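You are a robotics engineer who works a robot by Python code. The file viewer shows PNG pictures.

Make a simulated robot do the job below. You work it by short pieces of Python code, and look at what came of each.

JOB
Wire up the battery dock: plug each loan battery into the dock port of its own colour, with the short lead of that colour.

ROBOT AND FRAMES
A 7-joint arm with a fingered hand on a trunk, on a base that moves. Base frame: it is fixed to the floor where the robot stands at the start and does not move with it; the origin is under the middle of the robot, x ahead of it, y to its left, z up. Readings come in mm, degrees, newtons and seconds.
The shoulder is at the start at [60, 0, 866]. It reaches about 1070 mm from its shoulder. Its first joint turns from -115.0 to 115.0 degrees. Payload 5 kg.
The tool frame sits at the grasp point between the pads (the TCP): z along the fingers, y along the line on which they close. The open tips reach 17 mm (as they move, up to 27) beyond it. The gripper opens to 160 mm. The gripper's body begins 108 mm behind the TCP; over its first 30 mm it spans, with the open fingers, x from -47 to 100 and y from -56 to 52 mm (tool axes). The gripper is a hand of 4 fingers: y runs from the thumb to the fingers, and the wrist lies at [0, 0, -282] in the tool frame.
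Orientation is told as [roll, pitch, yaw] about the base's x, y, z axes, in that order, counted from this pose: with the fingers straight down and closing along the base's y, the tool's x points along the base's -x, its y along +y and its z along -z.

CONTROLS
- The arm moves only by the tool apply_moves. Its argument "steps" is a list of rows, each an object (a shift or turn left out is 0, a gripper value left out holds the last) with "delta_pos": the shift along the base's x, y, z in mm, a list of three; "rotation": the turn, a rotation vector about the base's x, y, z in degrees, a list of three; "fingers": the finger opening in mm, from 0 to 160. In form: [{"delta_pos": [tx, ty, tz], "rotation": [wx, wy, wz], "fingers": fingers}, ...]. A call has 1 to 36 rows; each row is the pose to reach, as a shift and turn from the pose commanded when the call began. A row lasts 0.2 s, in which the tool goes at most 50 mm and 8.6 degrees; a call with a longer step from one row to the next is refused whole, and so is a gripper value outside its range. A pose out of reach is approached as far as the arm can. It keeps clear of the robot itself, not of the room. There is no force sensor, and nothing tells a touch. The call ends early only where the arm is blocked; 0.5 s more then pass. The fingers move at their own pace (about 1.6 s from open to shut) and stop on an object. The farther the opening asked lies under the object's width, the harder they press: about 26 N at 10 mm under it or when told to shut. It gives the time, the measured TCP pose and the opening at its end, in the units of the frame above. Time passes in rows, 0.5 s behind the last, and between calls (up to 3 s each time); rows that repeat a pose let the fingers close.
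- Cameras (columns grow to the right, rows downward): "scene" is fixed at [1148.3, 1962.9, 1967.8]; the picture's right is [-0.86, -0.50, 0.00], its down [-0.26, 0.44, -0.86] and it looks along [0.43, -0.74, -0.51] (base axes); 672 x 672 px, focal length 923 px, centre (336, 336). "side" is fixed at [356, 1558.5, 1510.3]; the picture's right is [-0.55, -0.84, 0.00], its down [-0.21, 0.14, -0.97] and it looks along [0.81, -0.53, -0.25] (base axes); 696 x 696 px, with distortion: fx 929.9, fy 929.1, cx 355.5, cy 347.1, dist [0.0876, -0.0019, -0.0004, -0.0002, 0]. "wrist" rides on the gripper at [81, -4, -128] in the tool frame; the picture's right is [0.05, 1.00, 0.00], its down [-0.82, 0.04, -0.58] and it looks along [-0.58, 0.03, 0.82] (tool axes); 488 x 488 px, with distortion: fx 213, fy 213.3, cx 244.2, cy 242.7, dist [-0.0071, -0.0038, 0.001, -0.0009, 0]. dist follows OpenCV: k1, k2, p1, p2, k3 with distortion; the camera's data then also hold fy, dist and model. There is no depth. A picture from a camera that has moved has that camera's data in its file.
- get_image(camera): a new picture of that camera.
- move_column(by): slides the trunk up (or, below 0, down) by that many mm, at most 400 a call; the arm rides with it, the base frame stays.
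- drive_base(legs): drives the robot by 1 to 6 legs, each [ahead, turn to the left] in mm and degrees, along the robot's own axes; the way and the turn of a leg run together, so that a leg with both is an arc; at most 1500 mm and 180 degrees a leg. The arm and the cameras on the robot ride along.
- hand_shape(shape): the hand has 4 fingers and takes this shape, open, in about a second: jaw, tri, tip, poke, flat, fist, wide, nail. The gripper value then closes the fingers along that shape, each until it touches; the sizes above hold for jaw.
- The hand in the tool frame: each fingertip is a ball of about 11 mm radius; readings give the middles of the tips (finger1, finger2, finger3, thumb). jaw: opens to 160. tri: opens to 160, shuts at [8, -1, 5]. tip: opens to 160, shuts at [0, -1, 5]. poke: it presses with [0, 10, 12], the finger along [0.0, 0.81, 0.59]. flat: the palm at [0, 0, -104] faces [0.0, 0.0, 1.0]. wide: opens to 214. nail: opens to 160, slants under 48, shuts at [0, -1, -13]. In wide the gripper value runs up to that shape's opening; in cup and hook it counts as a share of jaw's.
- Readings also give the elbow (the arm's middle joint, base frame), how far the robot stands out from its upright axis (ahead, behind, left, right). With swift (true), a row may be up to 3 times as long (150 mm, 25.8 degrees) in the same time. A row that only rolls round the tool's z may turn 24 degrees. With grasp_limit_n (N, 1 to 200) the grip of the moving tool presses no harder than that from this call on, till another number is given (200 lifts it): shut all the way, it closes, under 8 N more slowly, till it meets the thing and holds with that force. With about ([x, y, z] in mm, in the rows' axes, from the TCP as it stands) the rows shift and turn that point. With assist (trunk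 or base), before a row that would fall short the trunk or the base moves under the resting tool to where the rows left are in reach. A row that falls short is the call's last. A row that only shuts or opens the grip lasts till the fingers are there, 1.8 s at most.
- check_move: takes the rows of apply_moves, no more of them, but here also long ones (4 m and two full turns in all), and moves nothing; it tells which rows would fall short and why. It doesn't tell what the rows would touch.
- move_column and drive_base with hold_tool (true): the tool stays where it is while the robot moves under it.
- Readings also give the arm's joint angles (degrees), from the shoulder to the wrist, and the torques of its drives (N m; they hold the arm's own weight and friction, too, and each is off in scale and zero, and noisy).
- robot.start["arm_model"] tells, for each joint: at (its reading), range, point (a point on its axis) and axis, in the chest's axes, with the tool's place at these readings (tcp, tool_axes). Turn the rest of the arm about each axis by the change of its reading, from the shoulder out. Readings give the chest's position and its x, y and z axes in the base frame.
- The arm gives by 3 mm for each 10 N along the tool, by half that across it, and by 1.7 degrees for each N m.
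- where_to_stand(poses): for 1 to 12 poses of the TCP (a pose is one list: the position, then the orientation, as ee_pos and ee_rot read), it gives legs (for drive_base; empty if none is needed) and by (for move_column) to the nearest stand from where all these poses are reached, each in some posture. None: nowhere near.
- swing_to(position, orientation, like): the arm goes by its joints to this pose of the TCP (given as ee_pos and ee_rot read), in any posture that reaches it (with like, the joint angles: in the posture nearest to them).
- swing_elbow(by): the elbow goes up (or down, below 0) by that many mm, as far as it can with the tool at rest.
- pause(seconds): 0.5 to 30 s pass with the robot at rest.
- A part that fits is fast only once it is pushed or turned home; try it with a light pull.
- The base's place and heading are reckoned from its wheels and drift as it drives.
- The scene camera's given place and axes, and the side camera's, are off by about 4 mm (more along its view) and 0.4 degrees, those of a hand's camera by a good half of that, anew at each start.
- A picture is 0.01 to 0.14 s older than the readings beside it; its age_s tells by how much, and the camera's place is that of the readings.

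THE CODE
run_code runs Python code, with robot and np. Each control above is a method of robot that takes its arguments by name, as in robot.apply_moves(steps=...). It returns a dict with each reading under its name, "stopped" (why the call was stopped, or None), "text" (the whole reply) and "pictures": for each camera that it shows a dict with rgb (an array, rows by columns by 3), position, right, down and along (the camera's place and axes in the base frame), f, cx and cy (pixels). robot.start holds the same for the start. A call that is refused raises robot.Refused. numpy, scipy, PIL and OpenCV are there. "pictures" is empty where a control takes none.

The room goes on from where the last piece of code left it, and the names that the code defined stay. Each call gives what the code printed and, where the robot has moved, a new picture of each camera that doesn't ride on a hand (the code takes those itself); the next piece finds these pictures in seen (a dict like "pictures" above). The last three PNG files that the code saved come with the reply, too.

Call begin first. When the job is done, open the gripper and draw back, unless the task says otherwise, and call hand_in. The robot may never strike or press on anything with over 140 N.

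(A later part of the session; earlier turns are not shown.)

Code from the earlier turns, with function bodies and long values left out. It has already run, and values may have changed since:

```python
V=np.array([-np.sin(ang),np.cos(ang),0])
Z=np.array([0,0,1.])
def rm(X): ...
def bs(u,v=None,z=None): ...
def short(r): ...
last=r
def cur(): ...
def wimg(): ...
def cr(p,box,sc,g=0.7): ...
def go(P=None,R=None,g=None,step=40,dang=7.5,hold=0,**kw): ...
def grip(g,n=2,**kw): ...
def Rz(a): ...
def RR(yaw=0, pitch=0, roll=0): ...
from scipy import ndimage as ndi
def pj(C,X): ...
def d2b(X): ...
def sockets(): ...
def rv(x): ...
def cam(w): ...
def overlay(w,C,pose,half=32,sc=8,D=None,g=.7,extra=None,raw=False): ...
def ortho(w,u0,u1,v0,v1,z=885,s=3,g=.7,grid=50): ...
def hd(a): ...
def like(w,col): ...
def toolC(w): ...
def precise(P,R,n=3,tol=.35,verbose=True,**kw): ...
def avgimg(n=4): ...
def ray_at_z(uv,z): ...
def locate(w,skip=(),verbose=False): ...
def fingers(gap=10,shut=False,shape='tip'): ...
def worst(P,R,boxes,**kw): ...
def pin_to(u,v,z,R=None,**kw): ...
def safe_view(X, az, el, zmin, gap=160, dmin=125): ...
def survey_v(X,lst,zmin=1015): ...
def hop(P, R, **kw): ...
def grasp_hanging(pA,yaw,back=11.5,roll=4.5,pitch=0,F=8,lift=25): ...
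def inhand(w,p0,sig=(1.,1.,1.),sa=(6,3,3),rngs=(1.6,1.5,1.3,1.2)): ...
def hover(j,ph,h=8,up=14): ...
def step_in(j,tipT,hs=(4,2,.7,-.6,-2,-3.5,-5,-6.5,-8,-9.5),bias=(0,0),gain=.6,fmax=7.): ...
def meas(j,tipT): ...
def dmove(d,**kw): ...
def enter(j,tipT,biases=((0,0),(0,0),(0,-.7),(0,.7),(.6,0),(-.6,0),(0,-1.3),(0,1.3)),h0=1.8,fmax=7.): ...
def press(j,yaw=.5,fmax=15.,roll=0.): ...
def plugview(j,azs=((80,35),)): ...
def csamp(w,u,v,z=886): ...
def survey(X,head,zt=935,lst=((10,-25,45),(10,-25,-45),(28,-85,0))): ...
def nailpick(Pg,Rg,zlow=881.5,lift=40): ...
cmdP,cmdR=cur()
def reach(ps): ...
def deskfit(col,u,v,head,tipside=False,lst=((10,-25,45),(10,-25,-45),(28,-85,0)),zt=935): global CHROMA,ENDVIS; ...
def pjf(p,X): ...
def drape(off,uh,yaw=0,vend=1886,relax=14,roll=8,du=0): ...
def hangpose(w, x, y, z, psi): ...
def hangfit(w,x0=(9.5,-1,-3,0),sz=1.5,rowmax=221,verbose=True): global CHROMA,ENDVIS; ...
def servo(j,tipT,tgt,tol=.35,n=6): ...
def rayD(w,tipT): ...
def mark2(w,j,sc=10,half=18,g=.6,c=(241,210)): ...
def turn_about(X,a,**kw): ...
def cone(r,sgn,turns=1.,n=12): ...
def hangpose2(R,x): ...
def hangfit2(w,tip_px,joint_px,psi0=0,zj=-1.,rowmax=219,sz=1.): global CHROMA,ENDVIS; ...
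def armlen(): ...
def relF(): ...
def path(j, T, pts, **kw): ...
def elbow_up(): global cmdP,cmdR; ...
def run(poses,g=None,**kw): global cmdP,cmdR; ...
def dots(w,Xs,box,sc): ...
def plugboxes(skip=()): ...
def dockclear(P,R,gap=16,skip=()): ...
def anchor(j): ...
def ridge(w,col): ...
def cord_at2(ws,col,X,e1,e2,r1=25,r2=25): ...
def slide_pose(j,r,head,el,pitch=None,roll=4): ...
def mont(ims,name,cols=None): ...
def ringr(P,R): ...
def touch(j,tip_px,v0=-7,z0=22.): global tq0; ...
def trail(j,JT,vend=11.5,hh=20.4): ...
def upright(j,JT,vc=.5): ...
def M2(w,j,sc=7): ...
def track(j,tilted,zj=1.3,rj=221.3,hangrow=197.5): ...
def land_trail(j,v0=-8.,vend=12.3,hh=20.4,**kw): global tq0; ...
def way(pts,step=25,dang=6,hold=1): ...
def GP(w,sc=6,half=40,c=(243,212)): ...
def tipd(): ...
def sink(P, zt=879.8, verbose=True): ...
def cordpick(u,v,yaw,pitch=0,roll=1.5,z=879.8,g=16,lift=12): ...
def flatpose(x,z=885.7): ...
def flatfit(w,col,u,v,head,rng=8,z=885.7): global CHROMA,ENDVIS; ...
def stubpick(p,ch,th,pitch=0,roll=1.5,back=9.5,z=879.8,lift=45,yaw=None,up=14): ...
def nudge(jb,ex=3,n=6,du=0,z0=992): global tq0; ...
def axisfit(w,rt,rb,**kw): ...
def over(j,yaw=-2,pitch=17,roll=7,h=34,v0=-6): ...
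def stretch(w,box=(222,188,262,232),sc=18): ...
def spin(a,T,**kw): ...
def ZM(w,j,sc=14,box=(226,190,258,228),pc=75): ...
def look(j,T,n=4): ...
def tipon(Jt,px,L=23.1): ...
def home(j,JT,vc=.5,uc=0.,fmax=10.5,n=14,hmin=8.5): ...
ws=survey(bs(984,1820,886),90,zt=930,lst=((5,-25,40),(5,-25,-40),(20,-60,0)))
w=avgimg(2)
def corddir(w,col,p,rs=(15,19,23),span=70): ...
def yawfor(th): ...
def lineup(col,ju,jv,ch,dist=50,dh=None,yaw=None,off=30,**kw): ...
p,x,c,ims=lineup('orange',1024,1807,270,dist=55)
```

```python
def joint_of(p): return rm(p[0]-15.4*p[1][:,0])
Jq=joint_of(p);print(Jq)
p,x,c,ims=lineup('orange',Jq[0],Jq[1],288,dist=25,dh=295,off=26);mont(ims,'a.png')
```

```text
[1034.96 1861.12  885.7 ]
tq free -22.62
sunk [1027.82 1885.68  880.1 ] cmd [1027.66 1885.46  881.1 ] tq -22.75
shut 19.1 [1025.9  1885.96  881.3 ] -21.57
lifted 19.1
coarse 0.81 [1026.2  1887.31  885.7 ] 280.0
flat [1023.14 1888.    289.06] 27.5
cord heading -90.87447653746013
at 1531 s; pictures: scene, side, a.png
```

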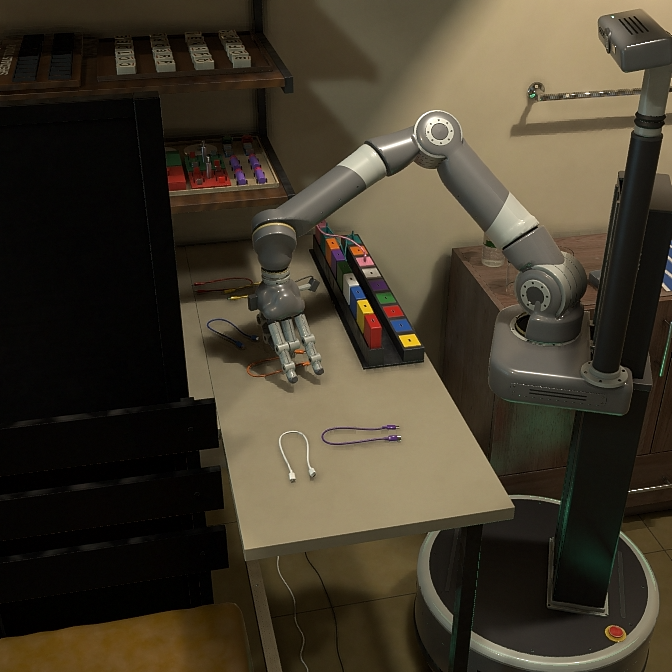

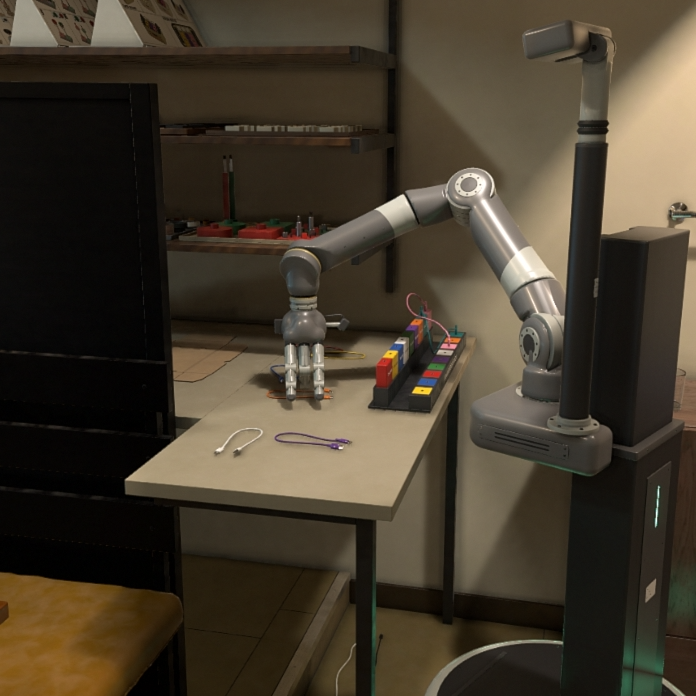

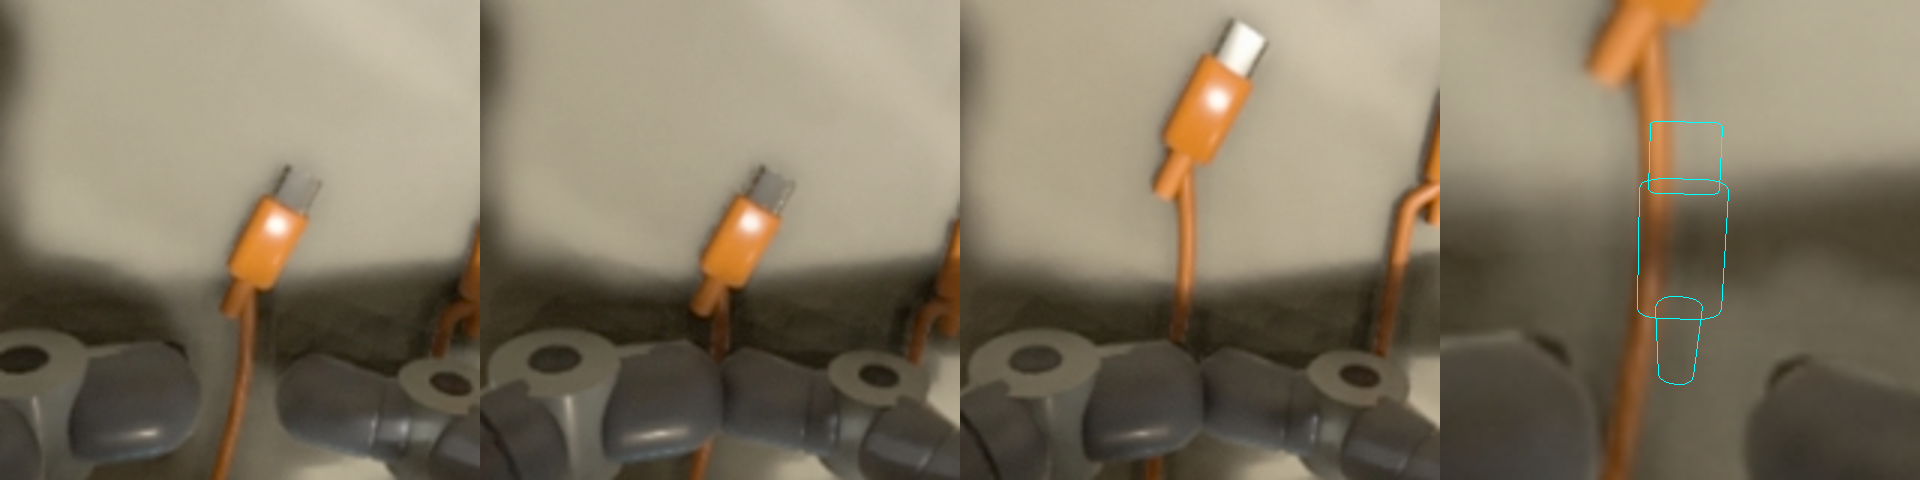

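```python
P=bs(1028,1886,884);go(P,step=5,hold=1)
for z in (882,881,880,879,878,877,876,875):
    P[2]=z;go(P,step=3,hold=1);print(z,rm(cur()[0]),last['joint torques'],last['fingertips'][1],last['fingertips'][3])
go(cmdP+Z*12,step=4)
```

```text
882 [1026.14 1885.05  882.5 ] [0.85, -22.83, 8.06, -5.44, 0.11, 0.07, 0.14] [0.3, 17.8, -11.6] [0.5, -20.0, -13.4]
881 [1026.14 1885.19  882.6 ] [0.58, -22.29, 7.88, -5.61, -0.08, 0.13, 0.11] [0.3, 17.8, -11.6] [0.5, -20.0, -13.4]
880 [1026.41 1885.63  880.3 ] [0.32, -22.39, 7.92, -5.62, -0.05, 0.04, 0.11] [0.3, 17.8, -11.6] [0.5, -20.0, -13.4]
879 [1026.67 1886.06  879.2 ] [0.66, -22.09, 7.69, -5.15, 0.05, 0.1, 0.2] [0.3, 17.8, -11.6] [0.5, -20.0, -13.4]
878 [1026.88 1886.14  878.9 ] [0.34, -21.98, 7.62, -4.77, 0.12, 0.04, 0.15] [0.3, 17.8, -11.6] [0.5, -20.0, -13.4]
877 [1027.09 1886.22  879.5 ] [0.03, -21.23, 7.12, -4.07, 0.25, 0.15, 0.16] [0.3, 17.8, -11.6] [0.1, -19.8, -15.1]
876 [1027.09 1886.22  879.5 ] [0.01, -19.97, 6.74, -4.7, 0.11, 0.04, 0.1] [0.3, 17.8, -11.6] [0.1, -19.8, -15.1]
875 [1027.02 1886.15  879.6 ] [0.63, -19.96, 6.24, -3.29, 0.33, 0.6, 0.15] [0.3, 17.8, -11.6] [0.4, -20.2, -13.5]
at 1538 s; pictures: scene, side
```

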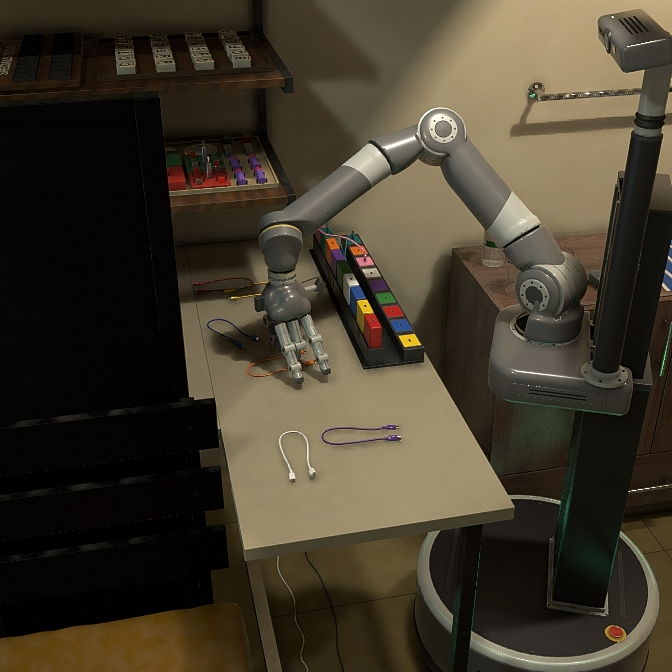

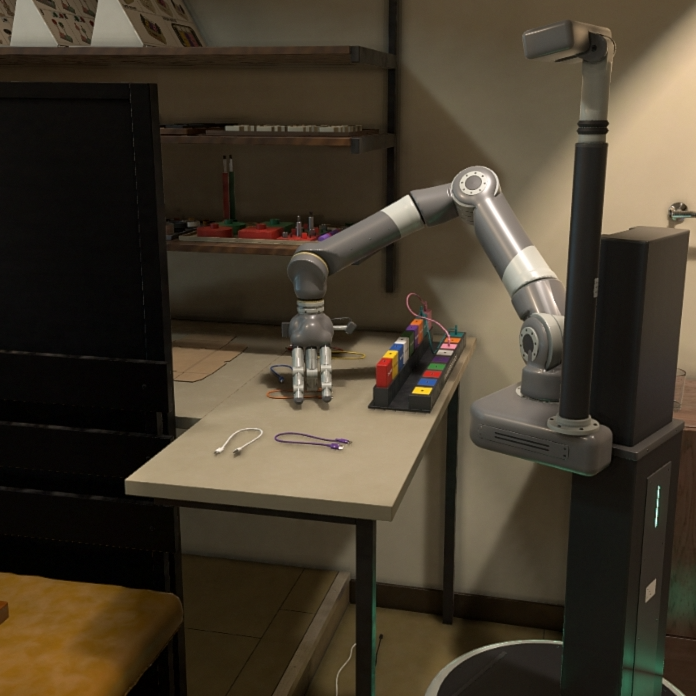

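```python
def sink(P,zt=877.8,verbose=True):
    P=P.copy();P[2]=zt+6;go(P,step=5,hold=2);e=cur()[0]-cmdP
    Q=P-e*[.6,.6,0];Q[2]=zt;go(Q,step=3,hold=1)
    if verbose:print('sunk',rm(cur()[0]),'cmd',rm(cmdP),'tq',last['joint torques'][1])
def cordpick(u,v,yaw,pitch=0,roll=2.5,z=877.8,g=16,lift=12,up=25):
    R=RR(yaw,pitch,roll);P=bs(u,v,z)
    go(P+Z*up,R,g=g,hold=1);w0=wimg()
    sink(P,z);w1=wimg()
    grip(0,4,grasp_limit_n=5);w2=wimg();print('shut',tipd(),rm(cur()[0]),last['joint torques'][1])
    go(cmdP+Z*(lift+1.5),step=6,hold=1);w3=wimg()
    return [cr(w,(164,110,324,270),3) for w in (w0,w1,w2,w3)]
p,x,c,ims=lineup('orange',Jq[0],Jq[1],286,dist=25,dh=293,off=26);mont(ims,'a.png')
```

```text
sunk [1028.01 1886.32  879.5 ] cmd [1028.45 1885.58  877.8 ] tq -22.2
shut 19.6 [1027.92 1886.67  879.9 ] -20.99
coarse 0.87 [1035.57 1876.45  885.7 ] 278.0
flat [1034.35 1877.95  267.79] 72.4
cord heading -59.24646351443768
at 1549 s; pictures: scene, side, a.png
```

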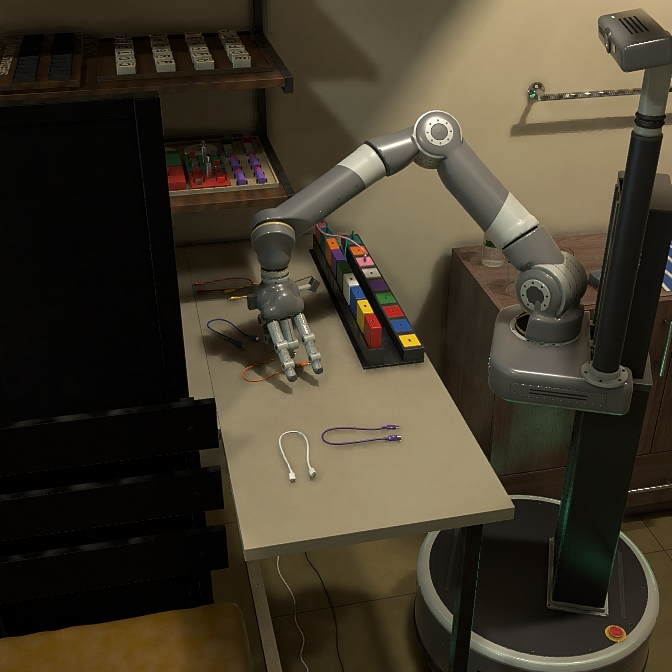

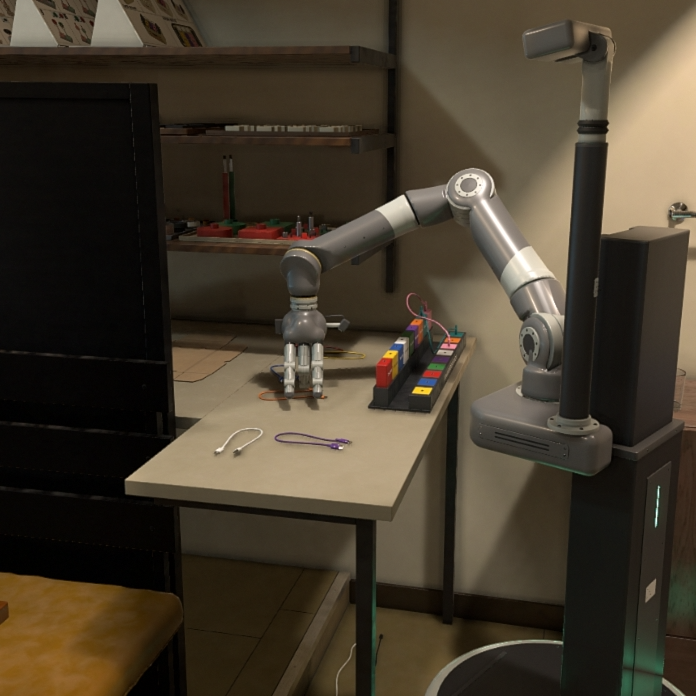

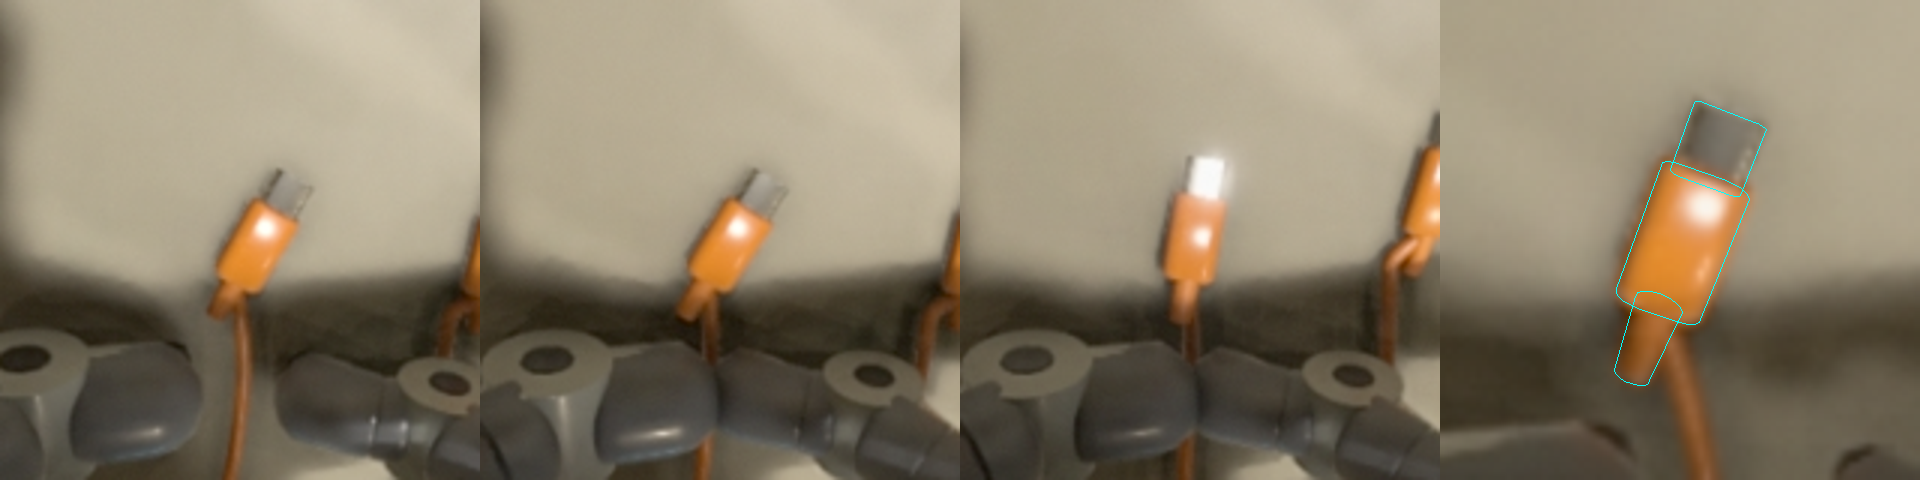

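```python
def slidepick(col,Jq,ch,dist=30,dh=None,off=26,back=11.3,yaw=None,pitch=0,roll=2.5,lift=35,g=5):
    q=rm(bs(Jq[0],Jq[1],0)-hd(ch)*off);yaw=yawfor(ch) if yaw is None else yaw;dh=ch if dh is None else dh
    ims=cordpick(q[0],q[1],yaw,pitch=pitch,roll=roll,lift=3)[2:3]
    go(cmdP-hd(dh)*dist,step=8,hold=1);go(cmdP-Z*2.5,step=3,hold=1);ims.append(cr(wimg(),(164,110,324,270),3))
    grip(g,4,grasp_limit_n=200);w=avgimg(2)
    q=rm(cmdP+hd(ch)*(off+7.7));p,x=flatfit(w,col,q[0],q[1],dh);ims.append(overlay(w,cam(w),p,half=40,sc=6))
    P,R=toolC(w);Jt=R.T@(p[0]-15.4*p[1][:,0]-P);print('joint in tool',Jt)
    assert 15<Jt[0]<36 and abs(Jt[1])<7
    d=R@np.array([Jt[0]-back,Jt[1]*.6+.5,0]);d[2]=0;go(cmdP+d,step=4,hold=1)
    w=avgimg(2);p,x=flatfit(w,col,x[0],x[1],x[2],rng=4);P,R=toolC(w);Jt=R.T@(p[0]-15.4*p[1][:,0]-P);print('joint in tool',Jt)
    d=R@np.array([Jt[0]-back,0,0]);Q=cmdP+d*.8;Q[2]=877.8;go(Q,step=3,hold=1);ims.append(GP(wimg()))
    grip(0,4,grasp_limit_n=5);ims.append(GP(wimg()));print('shut',tipd(),rm(cur()[0]))
    go(cmdP+Z*lift,step=5,hold=2);ims.append(GP(wimg()))
    return ims
ims=slidepick('orange',joint_of(p),298,dist=28,dh=298);mont(ims,'a.png')
```

```text
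sunk [1020.66 1909.26  878.9 ] cmd [1022.53 1908.55  877.8 ] tq -23.04
shut 19.200000000000003 [1020.1 1909.1  879.3] -22.2
coarse 0.88 [1030.8  1905.14  885.7 ] 283.0
flat [1029.44 1906.37  275.2 ] 74.9
joint in tool [27.07 -9.18 -6.13]
Traceback (most recent call last):
  File "code225", line 15, in <module>
    ims=slidepick('orange',joint_of(p),298,dist=28,dh=298);mont(ims,'a.png')
  File "code225", line 8, in slidepick
    assert 15<Jt[0]<36 and abs(Jt[1])<7
           ^^^^^^^^^^^^^^^^^^^^^^^^^^^^
AssertionError
at 1558 s; pictures: scene, side
```

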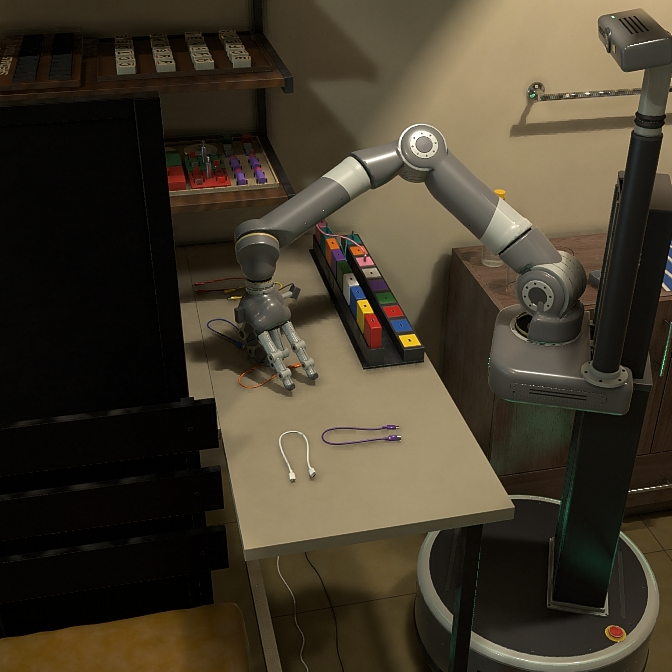

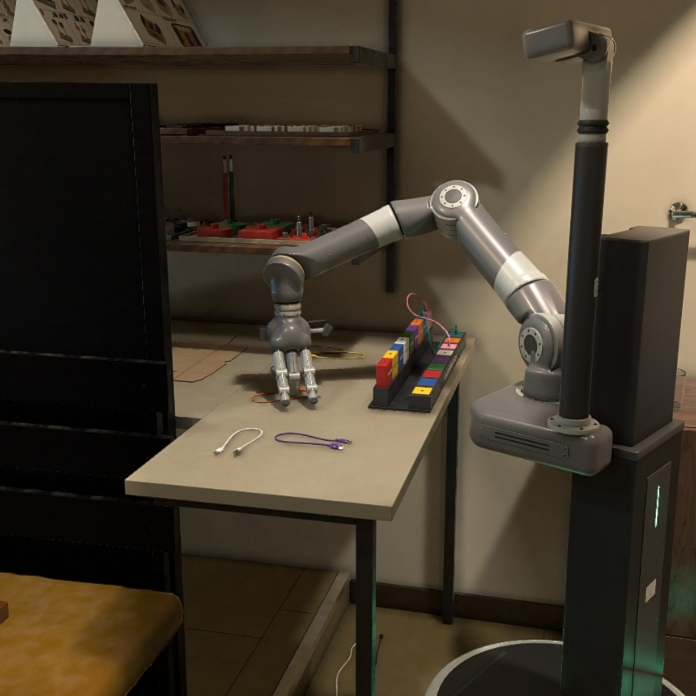

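```python
w=avgimg(2);print(last['finger_gap'],tipd());mont([cr(w,(164,110,324,330),4),ortho(w,970,1060,1880,1970,z=885,s=9,grid=10)],'a.png')
```

```text
5.4 28.1
at 1558 s; pictures: a.png
```

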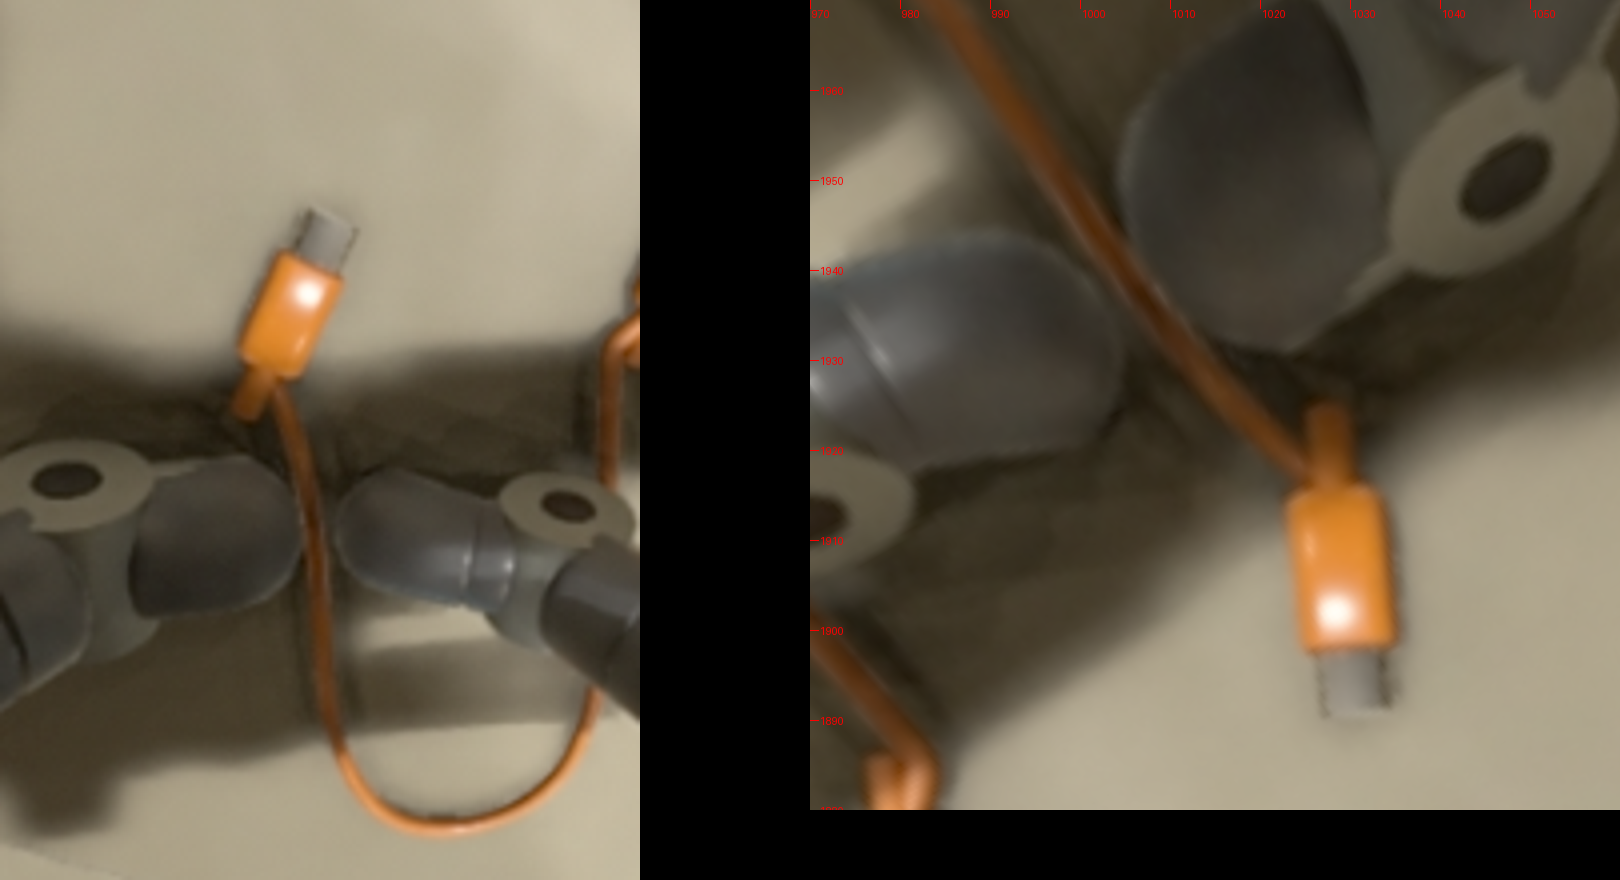

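```python
def dragmeas(col,dh,dist,off=27,g=5,dyaw=0):
    Q=cmdP.copy();Q[2]=877.8;go(Q,step=3,hold=1);grip(0,4,grasp_limit_n=5);print('shut',tipd())
    go(cmdP+Z*4.5,step=4);go(cmdP-hd(dh)*dist,Rz(dyaw)@cmdR,step=6,hold=1);im0=cr(wimg(),(164,110,324,270),3);go(cmdP-Z*2.5,step=3,hold=1)
    grip(g,4,grasp_limit_n=200);w=avgimg(2);P,R=toolC(w);a_=rm(R[:,0]);th=np.degrees(np.arctan2(a_[1],a_[0]))%360
    q=rm(P+R@np.array([off+7.7,-2,0]));p,x=flatfit(w,col,q[0],q[1],th,rng=10)
    Jt=R.T@(p[0]-15.4*p[1][:,0]-P);print('joint in tool',Jt,'tool heading',th,'cord',corddir(w,col,p,rs=(12,14,16),span=50)%360)
    return p,x,Jt,[im0,cr(w,(164,110,324,270),3),overlay(w,cam(w),p,half=40,sc=6)]
p,x,Jt,ims=dragmeas('orange',340,24,dyaw=8);mont(ims,'a.png')
```

```text
shut 18.5
coarse 1.0 [1014.27 1915.12  885.7 ] 311.0074600466524
flat [1012.93 1915.27  307.69] 83.0
joint in tool [29.07 -6.21 -6.31] tool heading 306.0074600466524 cord 315.7311468835673
at 1565 s; pictures: scene, side, a.png
```

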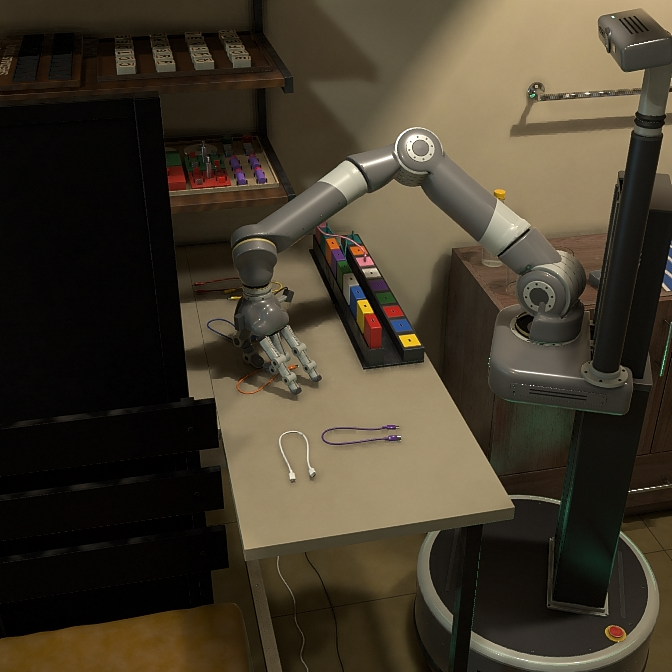

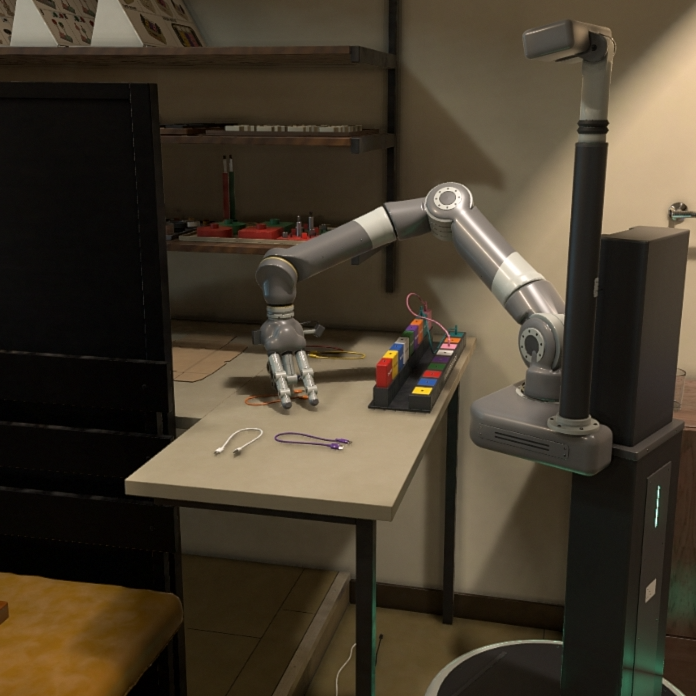

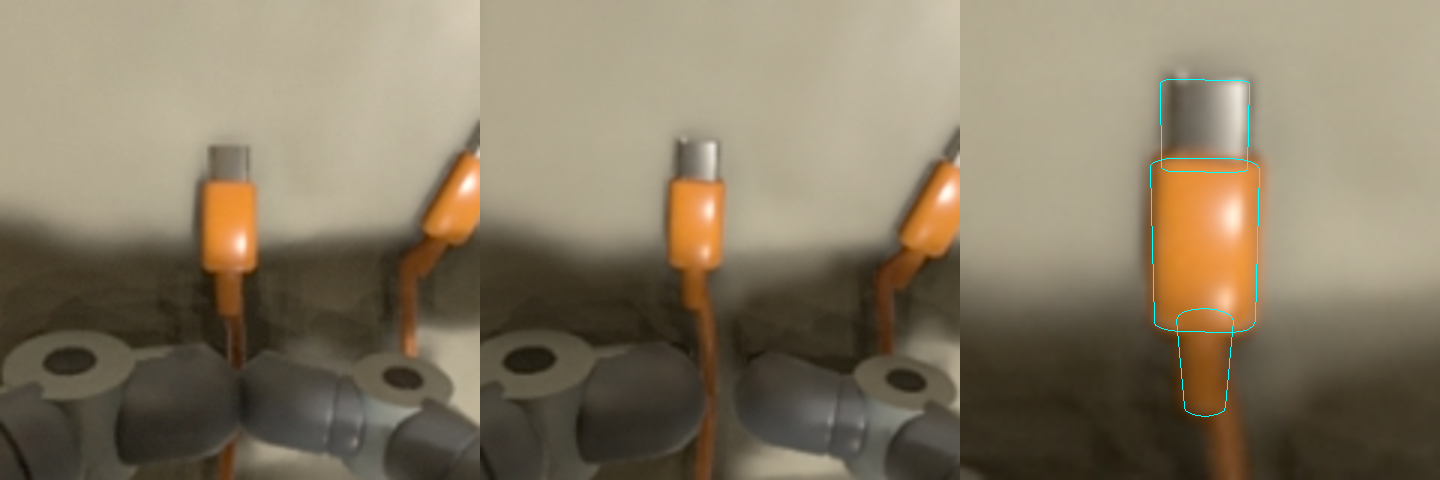

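```python
def tostub(col,p,x,back=11.3,dyaw=0,lift=35,yo=-1.):
    ims=[]
    if dyaw: go(cmdP,Rz(dyaw)@cmdR,hold=1)
    for it in range(2):
        P,R=cur();Jt=R.T@(p[0]-15.4*p[1][:,0]-P)
        d=R@np.array([Jt[0]-back,(Jt[1]-yo)*.8,0]);d[2]=0;Q=cmdP+d*(1 if it==0 else .8)
        if it==1:Q[2]=877.8
        go(Q,step=4,hold=1);w=avgimg(2);p,x=flatfit(w,col,x[0],x[1],x[2],rng=3);P,R=toolC(w);print('joint in tool',R.T@(p[0]-15.4*p[1][:,0]-P))
    ims.append(GP(w))
    grip(0,4,grasp_limit_n=5);ims.append(GP(wimg()));print('shut',tipd(),rm(cur()[0]))
    go(cmdP+Z*lift,step=5,hold=2);ims.append(GP(wimg()))
    return ims
ims=tostub('orange',p,x,dyaw=4);mont(ims,'a.png')
```

```text
coarse 0.93 [1012.25 1914.54  885.7 ] 307.6932504000262
flat [1012.21 1914.54  305.89] 61.3
joint in tool [11.63 -0.82 -6.92]
coarse 0.88 [1013.57 1916.    885.7 ] 305.89104113575934
flat [1013.52 1916.07  306.09] 62.0
joint in tool [10.61 -1.02 -6.18]
shut 18.3 [1001.62 1928.73  880.1 ]
at 1571 s; pictures: scene, side, a.png
```

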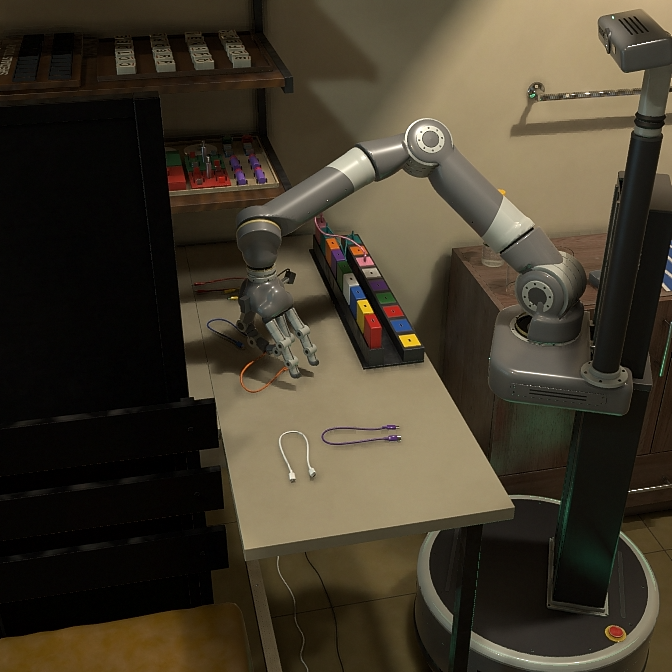

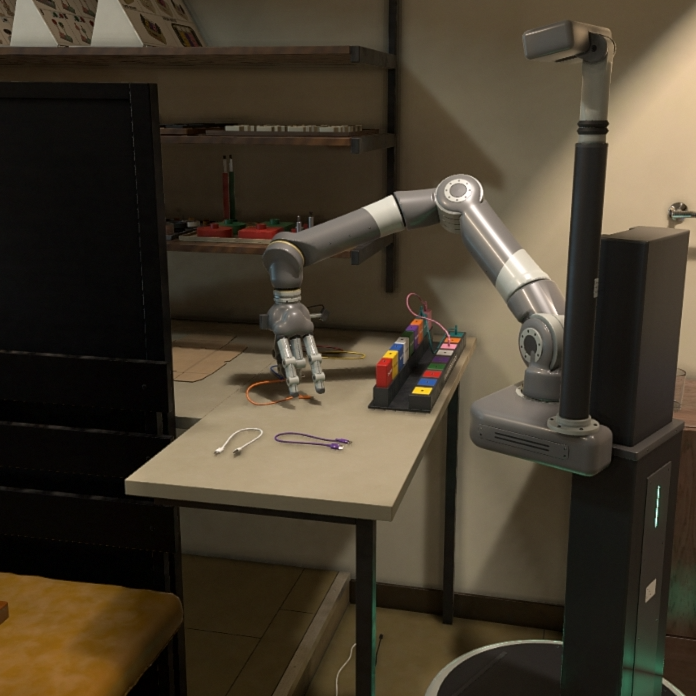

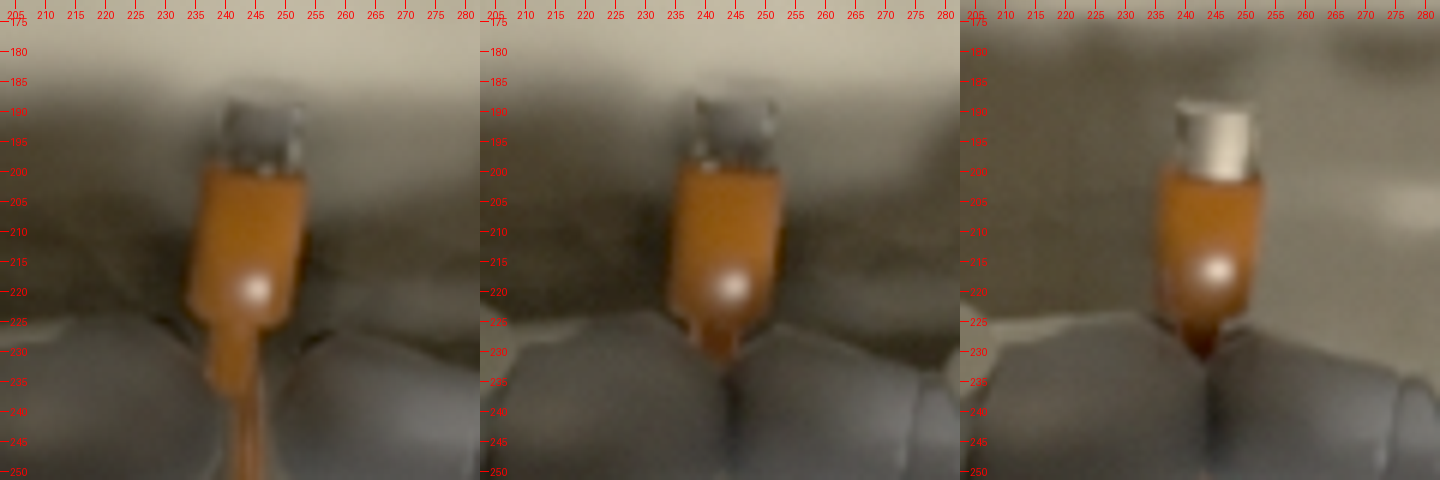

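```python
def RW(yaw,pitch,wroll):
    # lean sideways about the V axis instead of the cord's axis
    R=RR(yaw,pitch,0);Rr=rv(V*wroll)@R
    return Rr if (Rr@np.array([0,1.,0]))[2]*wroll>=0 else rv(-V*wroll)@R
def nudge2(jb,pitch=30,wroll=0,J0=(10.5,-.5,-5),phi0=4,th1=95,du=0,h0=-7.,n=8,xl=5.,xv=2.5):
    R=RW(.5,pitch,wroll);S=sockets()[jb]+[du,0,0];J0=np.array(J0);up=rv(V*wroll)@Z
    if wroll: up=rv(V*wroll)@Z if np.allclose(R,rv(V*wroll)@RR(.5,pitch,0)) else rv(-V*wroll)@Z
    th0=pitch+phi0
    def pose(th,f,off=0): return d2b(S+[0,13.3+23.1*np.cos(np.radians(th))+off-xv*f,h0])+up*(23.1*np.sin(np.radians(th))+xl*f)-R@J0
    P0=pose(th0,0,4);print(dockclear(P0,R,2)[1:],dockclear(pose(th1,1),R,2)[1])
    go(P0+Z*25+V*5,R,step=20,dang=5);go(P0,step=6,hold=1);w=precise(P0,R,n=3,tol=.6,verbose=False);off=cmdP-P0
    ims=[GP(w,6,26,(243,207))];t0=np.array(last['joint torques'])
    for k in range(n+1):
        f=k/n;go(pose(th0+(th1-th0)*f,f)+off,step=2,hold=1);ims.append(GP(wimg(),6,26,(243,207)));print(round(th0+(th1-th0)*f),(np.array(last['joint torques'])-t0).round(1))
    go(cmdP+V*10,step=3,hold=2);ims.append(GP(wimg(),6,26,(243,207)))
    go(cmdP+V*4+Z*15,step=4,hold=4);ims.append(GP(wimg(),6,26,(243,207)));print(tipd())
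    return ims
way([(bs(1000,1880,960),RR(25,5,2)),(bs(985,1810,1000),RR(5,18,1))],step=18,dang=4);im0=GP(wimg(),6,26,(243,207))
ims=nudge2(9);mont([im0]+ims,'a.png')
```

```text
(('bats', 17.1, [0, -33, -13]), ('shelf1', 225.9, [-20, -26, -125])) ('bats', 19.1, [0, -19, -2])
34 [-0.6 -1.2  0.3 -0.   0.   0.1 -0. ]
42 [-0.1 -0.7  0.1 -0.6  0.   0.2 -0. ]
49 [-0.1 -1.8  0.9 -0.3  0.   0.2  0.1]
57 [-0.7 -2.3  0.4 -0.1  0.   0.1 -0. ]
64 [-0.2 -1.7  0.7 -0.   0.   0.2 -0. ]
72 [-0.6 -3.   0.8 -0.1 -0.2  0.2  0.1]
80 [-0.2 -2.6  1.1 -0.2 -0.1  0.2  0. ]
87 [-0.5 -2.8  0.8 -0.3 -0.1  0.1  0. ]
95 [-0.6 -3.3  0.9  0.1 -0.3  0.   0.1]
18.3
at 1591 s; pictures: scene, side, a.png
```

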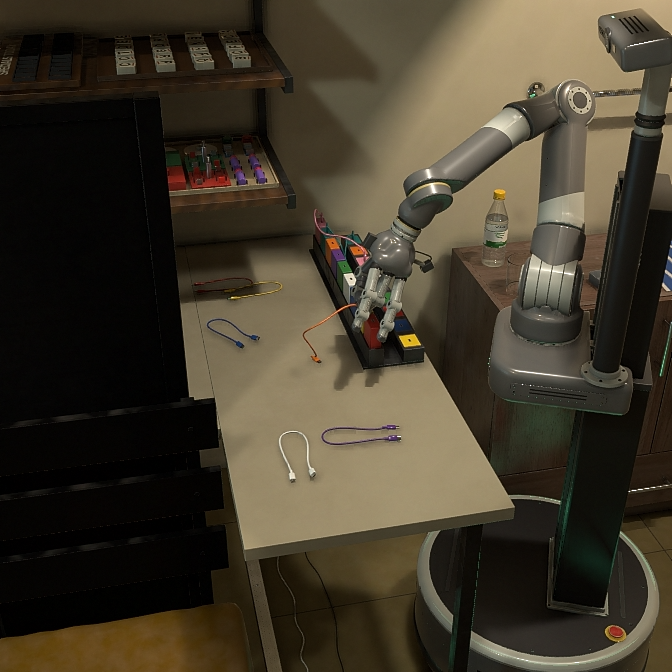

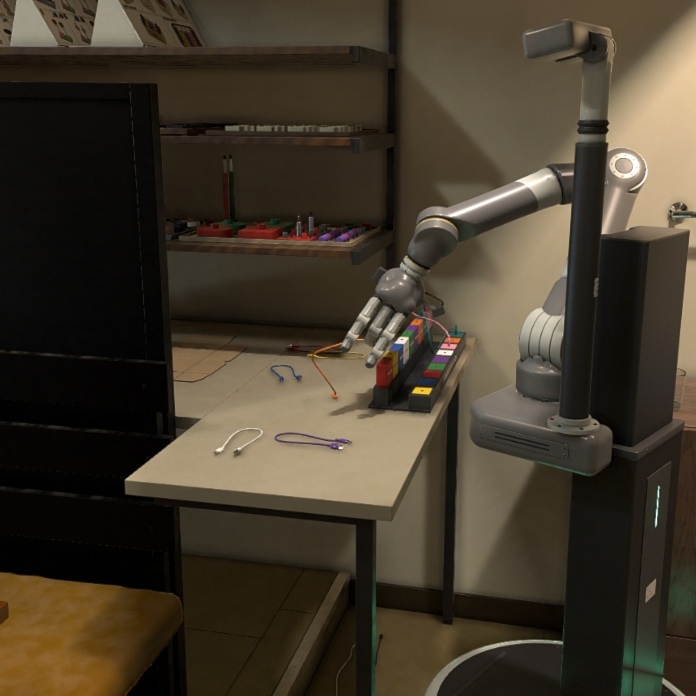

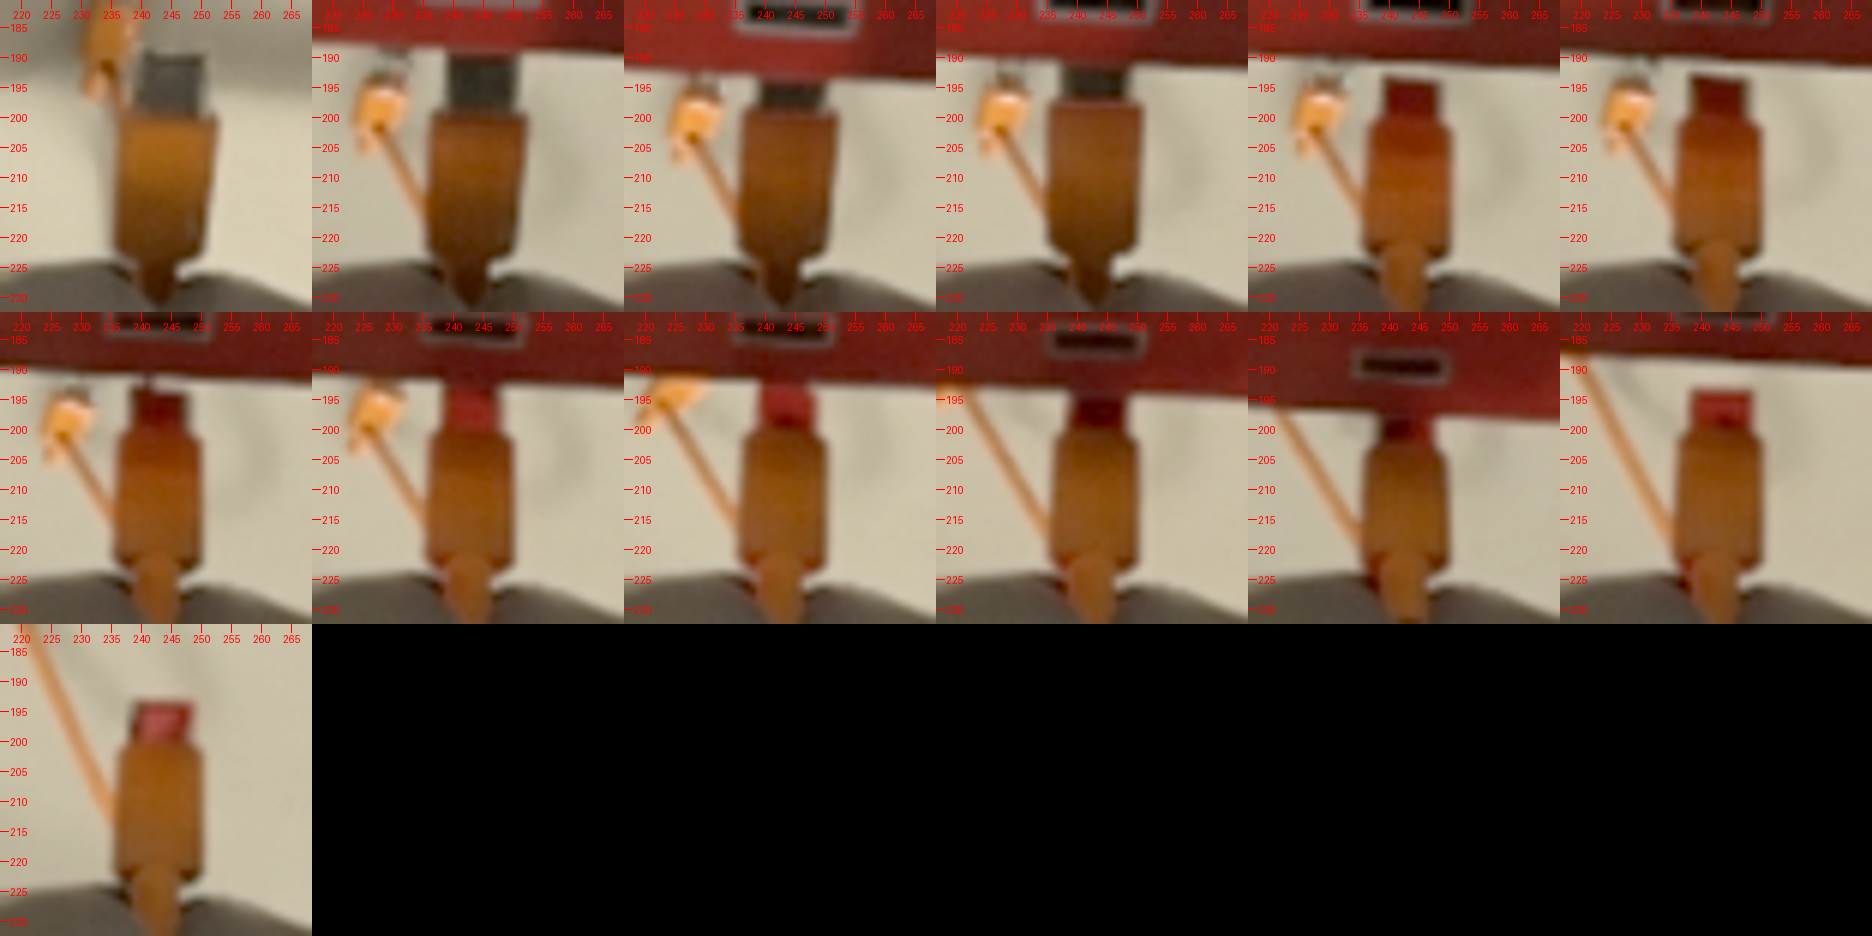

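```python
Rh=RW(.5,20,8);print(rm(Rh[:,1]))
way([(bs(1060,1775,1020),RW(.5,22,4)),(bs(1200,1778,1015),Rh),(bs(1345,1765,1020),Rh)],step=20,dang=4)
j=15
def over(j,R,h=36,v0=-6,J=(10.,-.7,-3.)):
    P=d2b(sockets()[j]+np.array([0,v0,h]))-R@np.array(J)
    print(dockclear(P,R,2)[1:],dockclear(P-Z*(h-13)+V*6,R,2,skip=(j,))[1])
    return P
P=over(j,Rh);go(P+Z*3,Rh,step=8,dang=3);go(P,step=4,hold=3)
w=avgimg(3);locate(w,skip=(j,));short(last)
mont([ZM(w,j,14,(226,186,258,230)),w['rgb']],'a.png')
```

```text
[-0.99 -0.01  0.14]
(('plug16', 24.4, [0, -33, -13]), ('shelf1', 88.8, [-52, 0, -137])) ('bats', 2.8, [30, 100, 4])
{'stopped': None, 'clock': 1598.5, 'ee_pos': [2185.7, 164.6, 1017.6], 'ee_rot': [8.2, -19.7, 40.5], 'finger_gap': 0.0, 'joint angles': [85.1, 56.7, 86.1, 88.4, -66.3, 86.4, -140.4], 'robot x, y, heading': [1536.9, 239.5, 18.1], 'elbow': [1759.0, -24.1, 1275.7], 'chest position': [1538.3, 238.8, 1065.0]}
at 1599 s; pictures: scene, side, a.png
```

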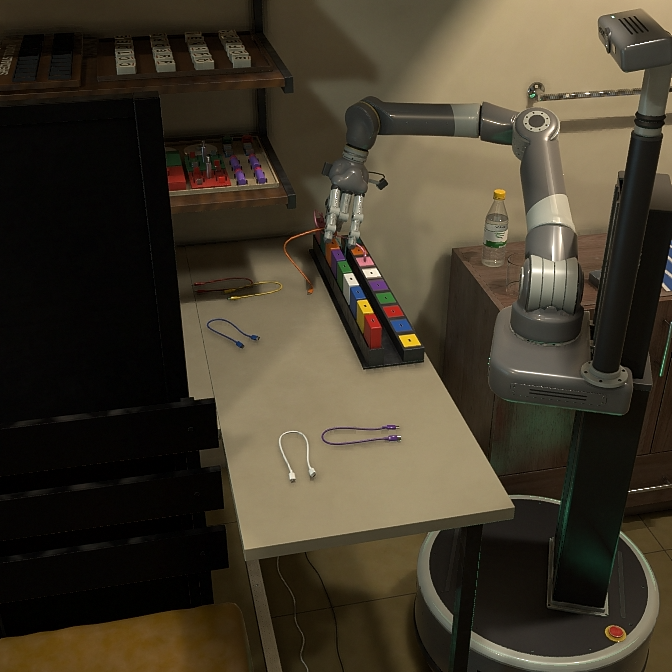

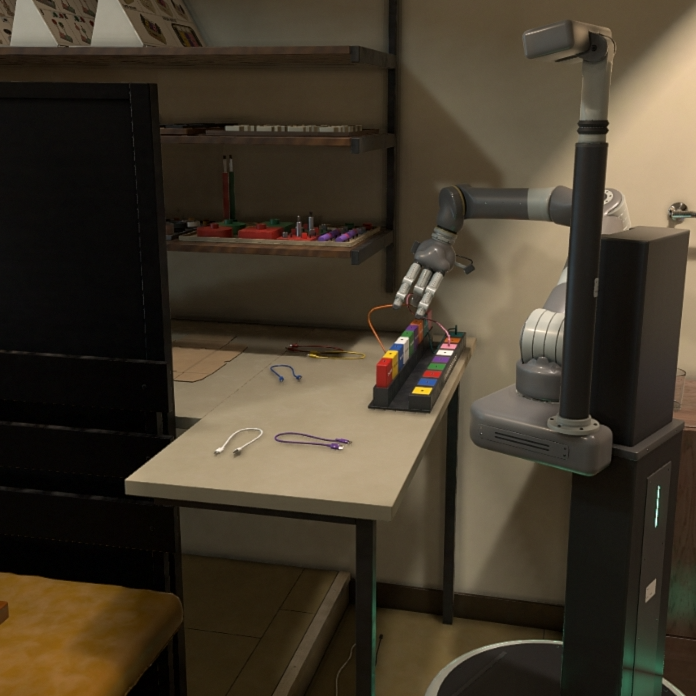

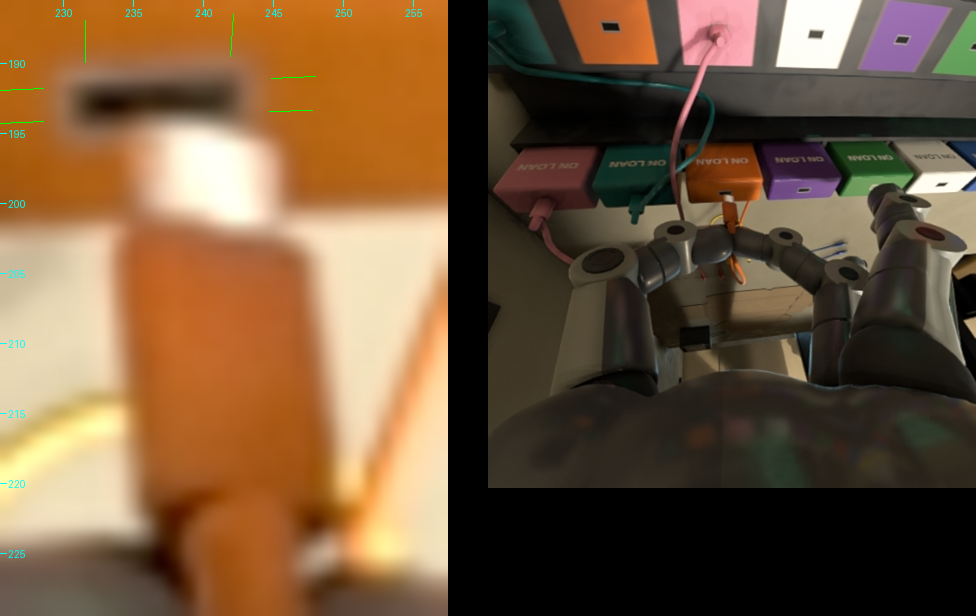

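```python
JT=ray_at_z((242.6,222.5),-4.);spin(7,JT)
AX0=[240.5,242.6]
w,J,Tp,ims=land_trail(j,v0=-7.,hh=19.9,zj=-4.,rj=222.5,hangrow=195.5);print(w['ax'])
w,t_=look(j,JT);mont(ims+[ZM(w,j,10,(224,182,260,226))],'a.png')
```

```text
hang [ 0.14 -6.88 26.25] [-0.09 -8.86  3.15]
  trail [-0.96  3.77 21.  ] tip u -1.74
  trail [ 2.    6.72 20.08] tip u 0.77
  trail [-0.98  9.11 19.62] tip u -1.21
  trail [ 0.87 12.11 19.61] tip u 0.11
((np.float64(243.99999999999946), 188.0), (np.float64(243.09999999999977), 221.0))
[ 1.21 12.15 19.55] -1.5
at 1607 s; pictures: scene, side, a.png
```

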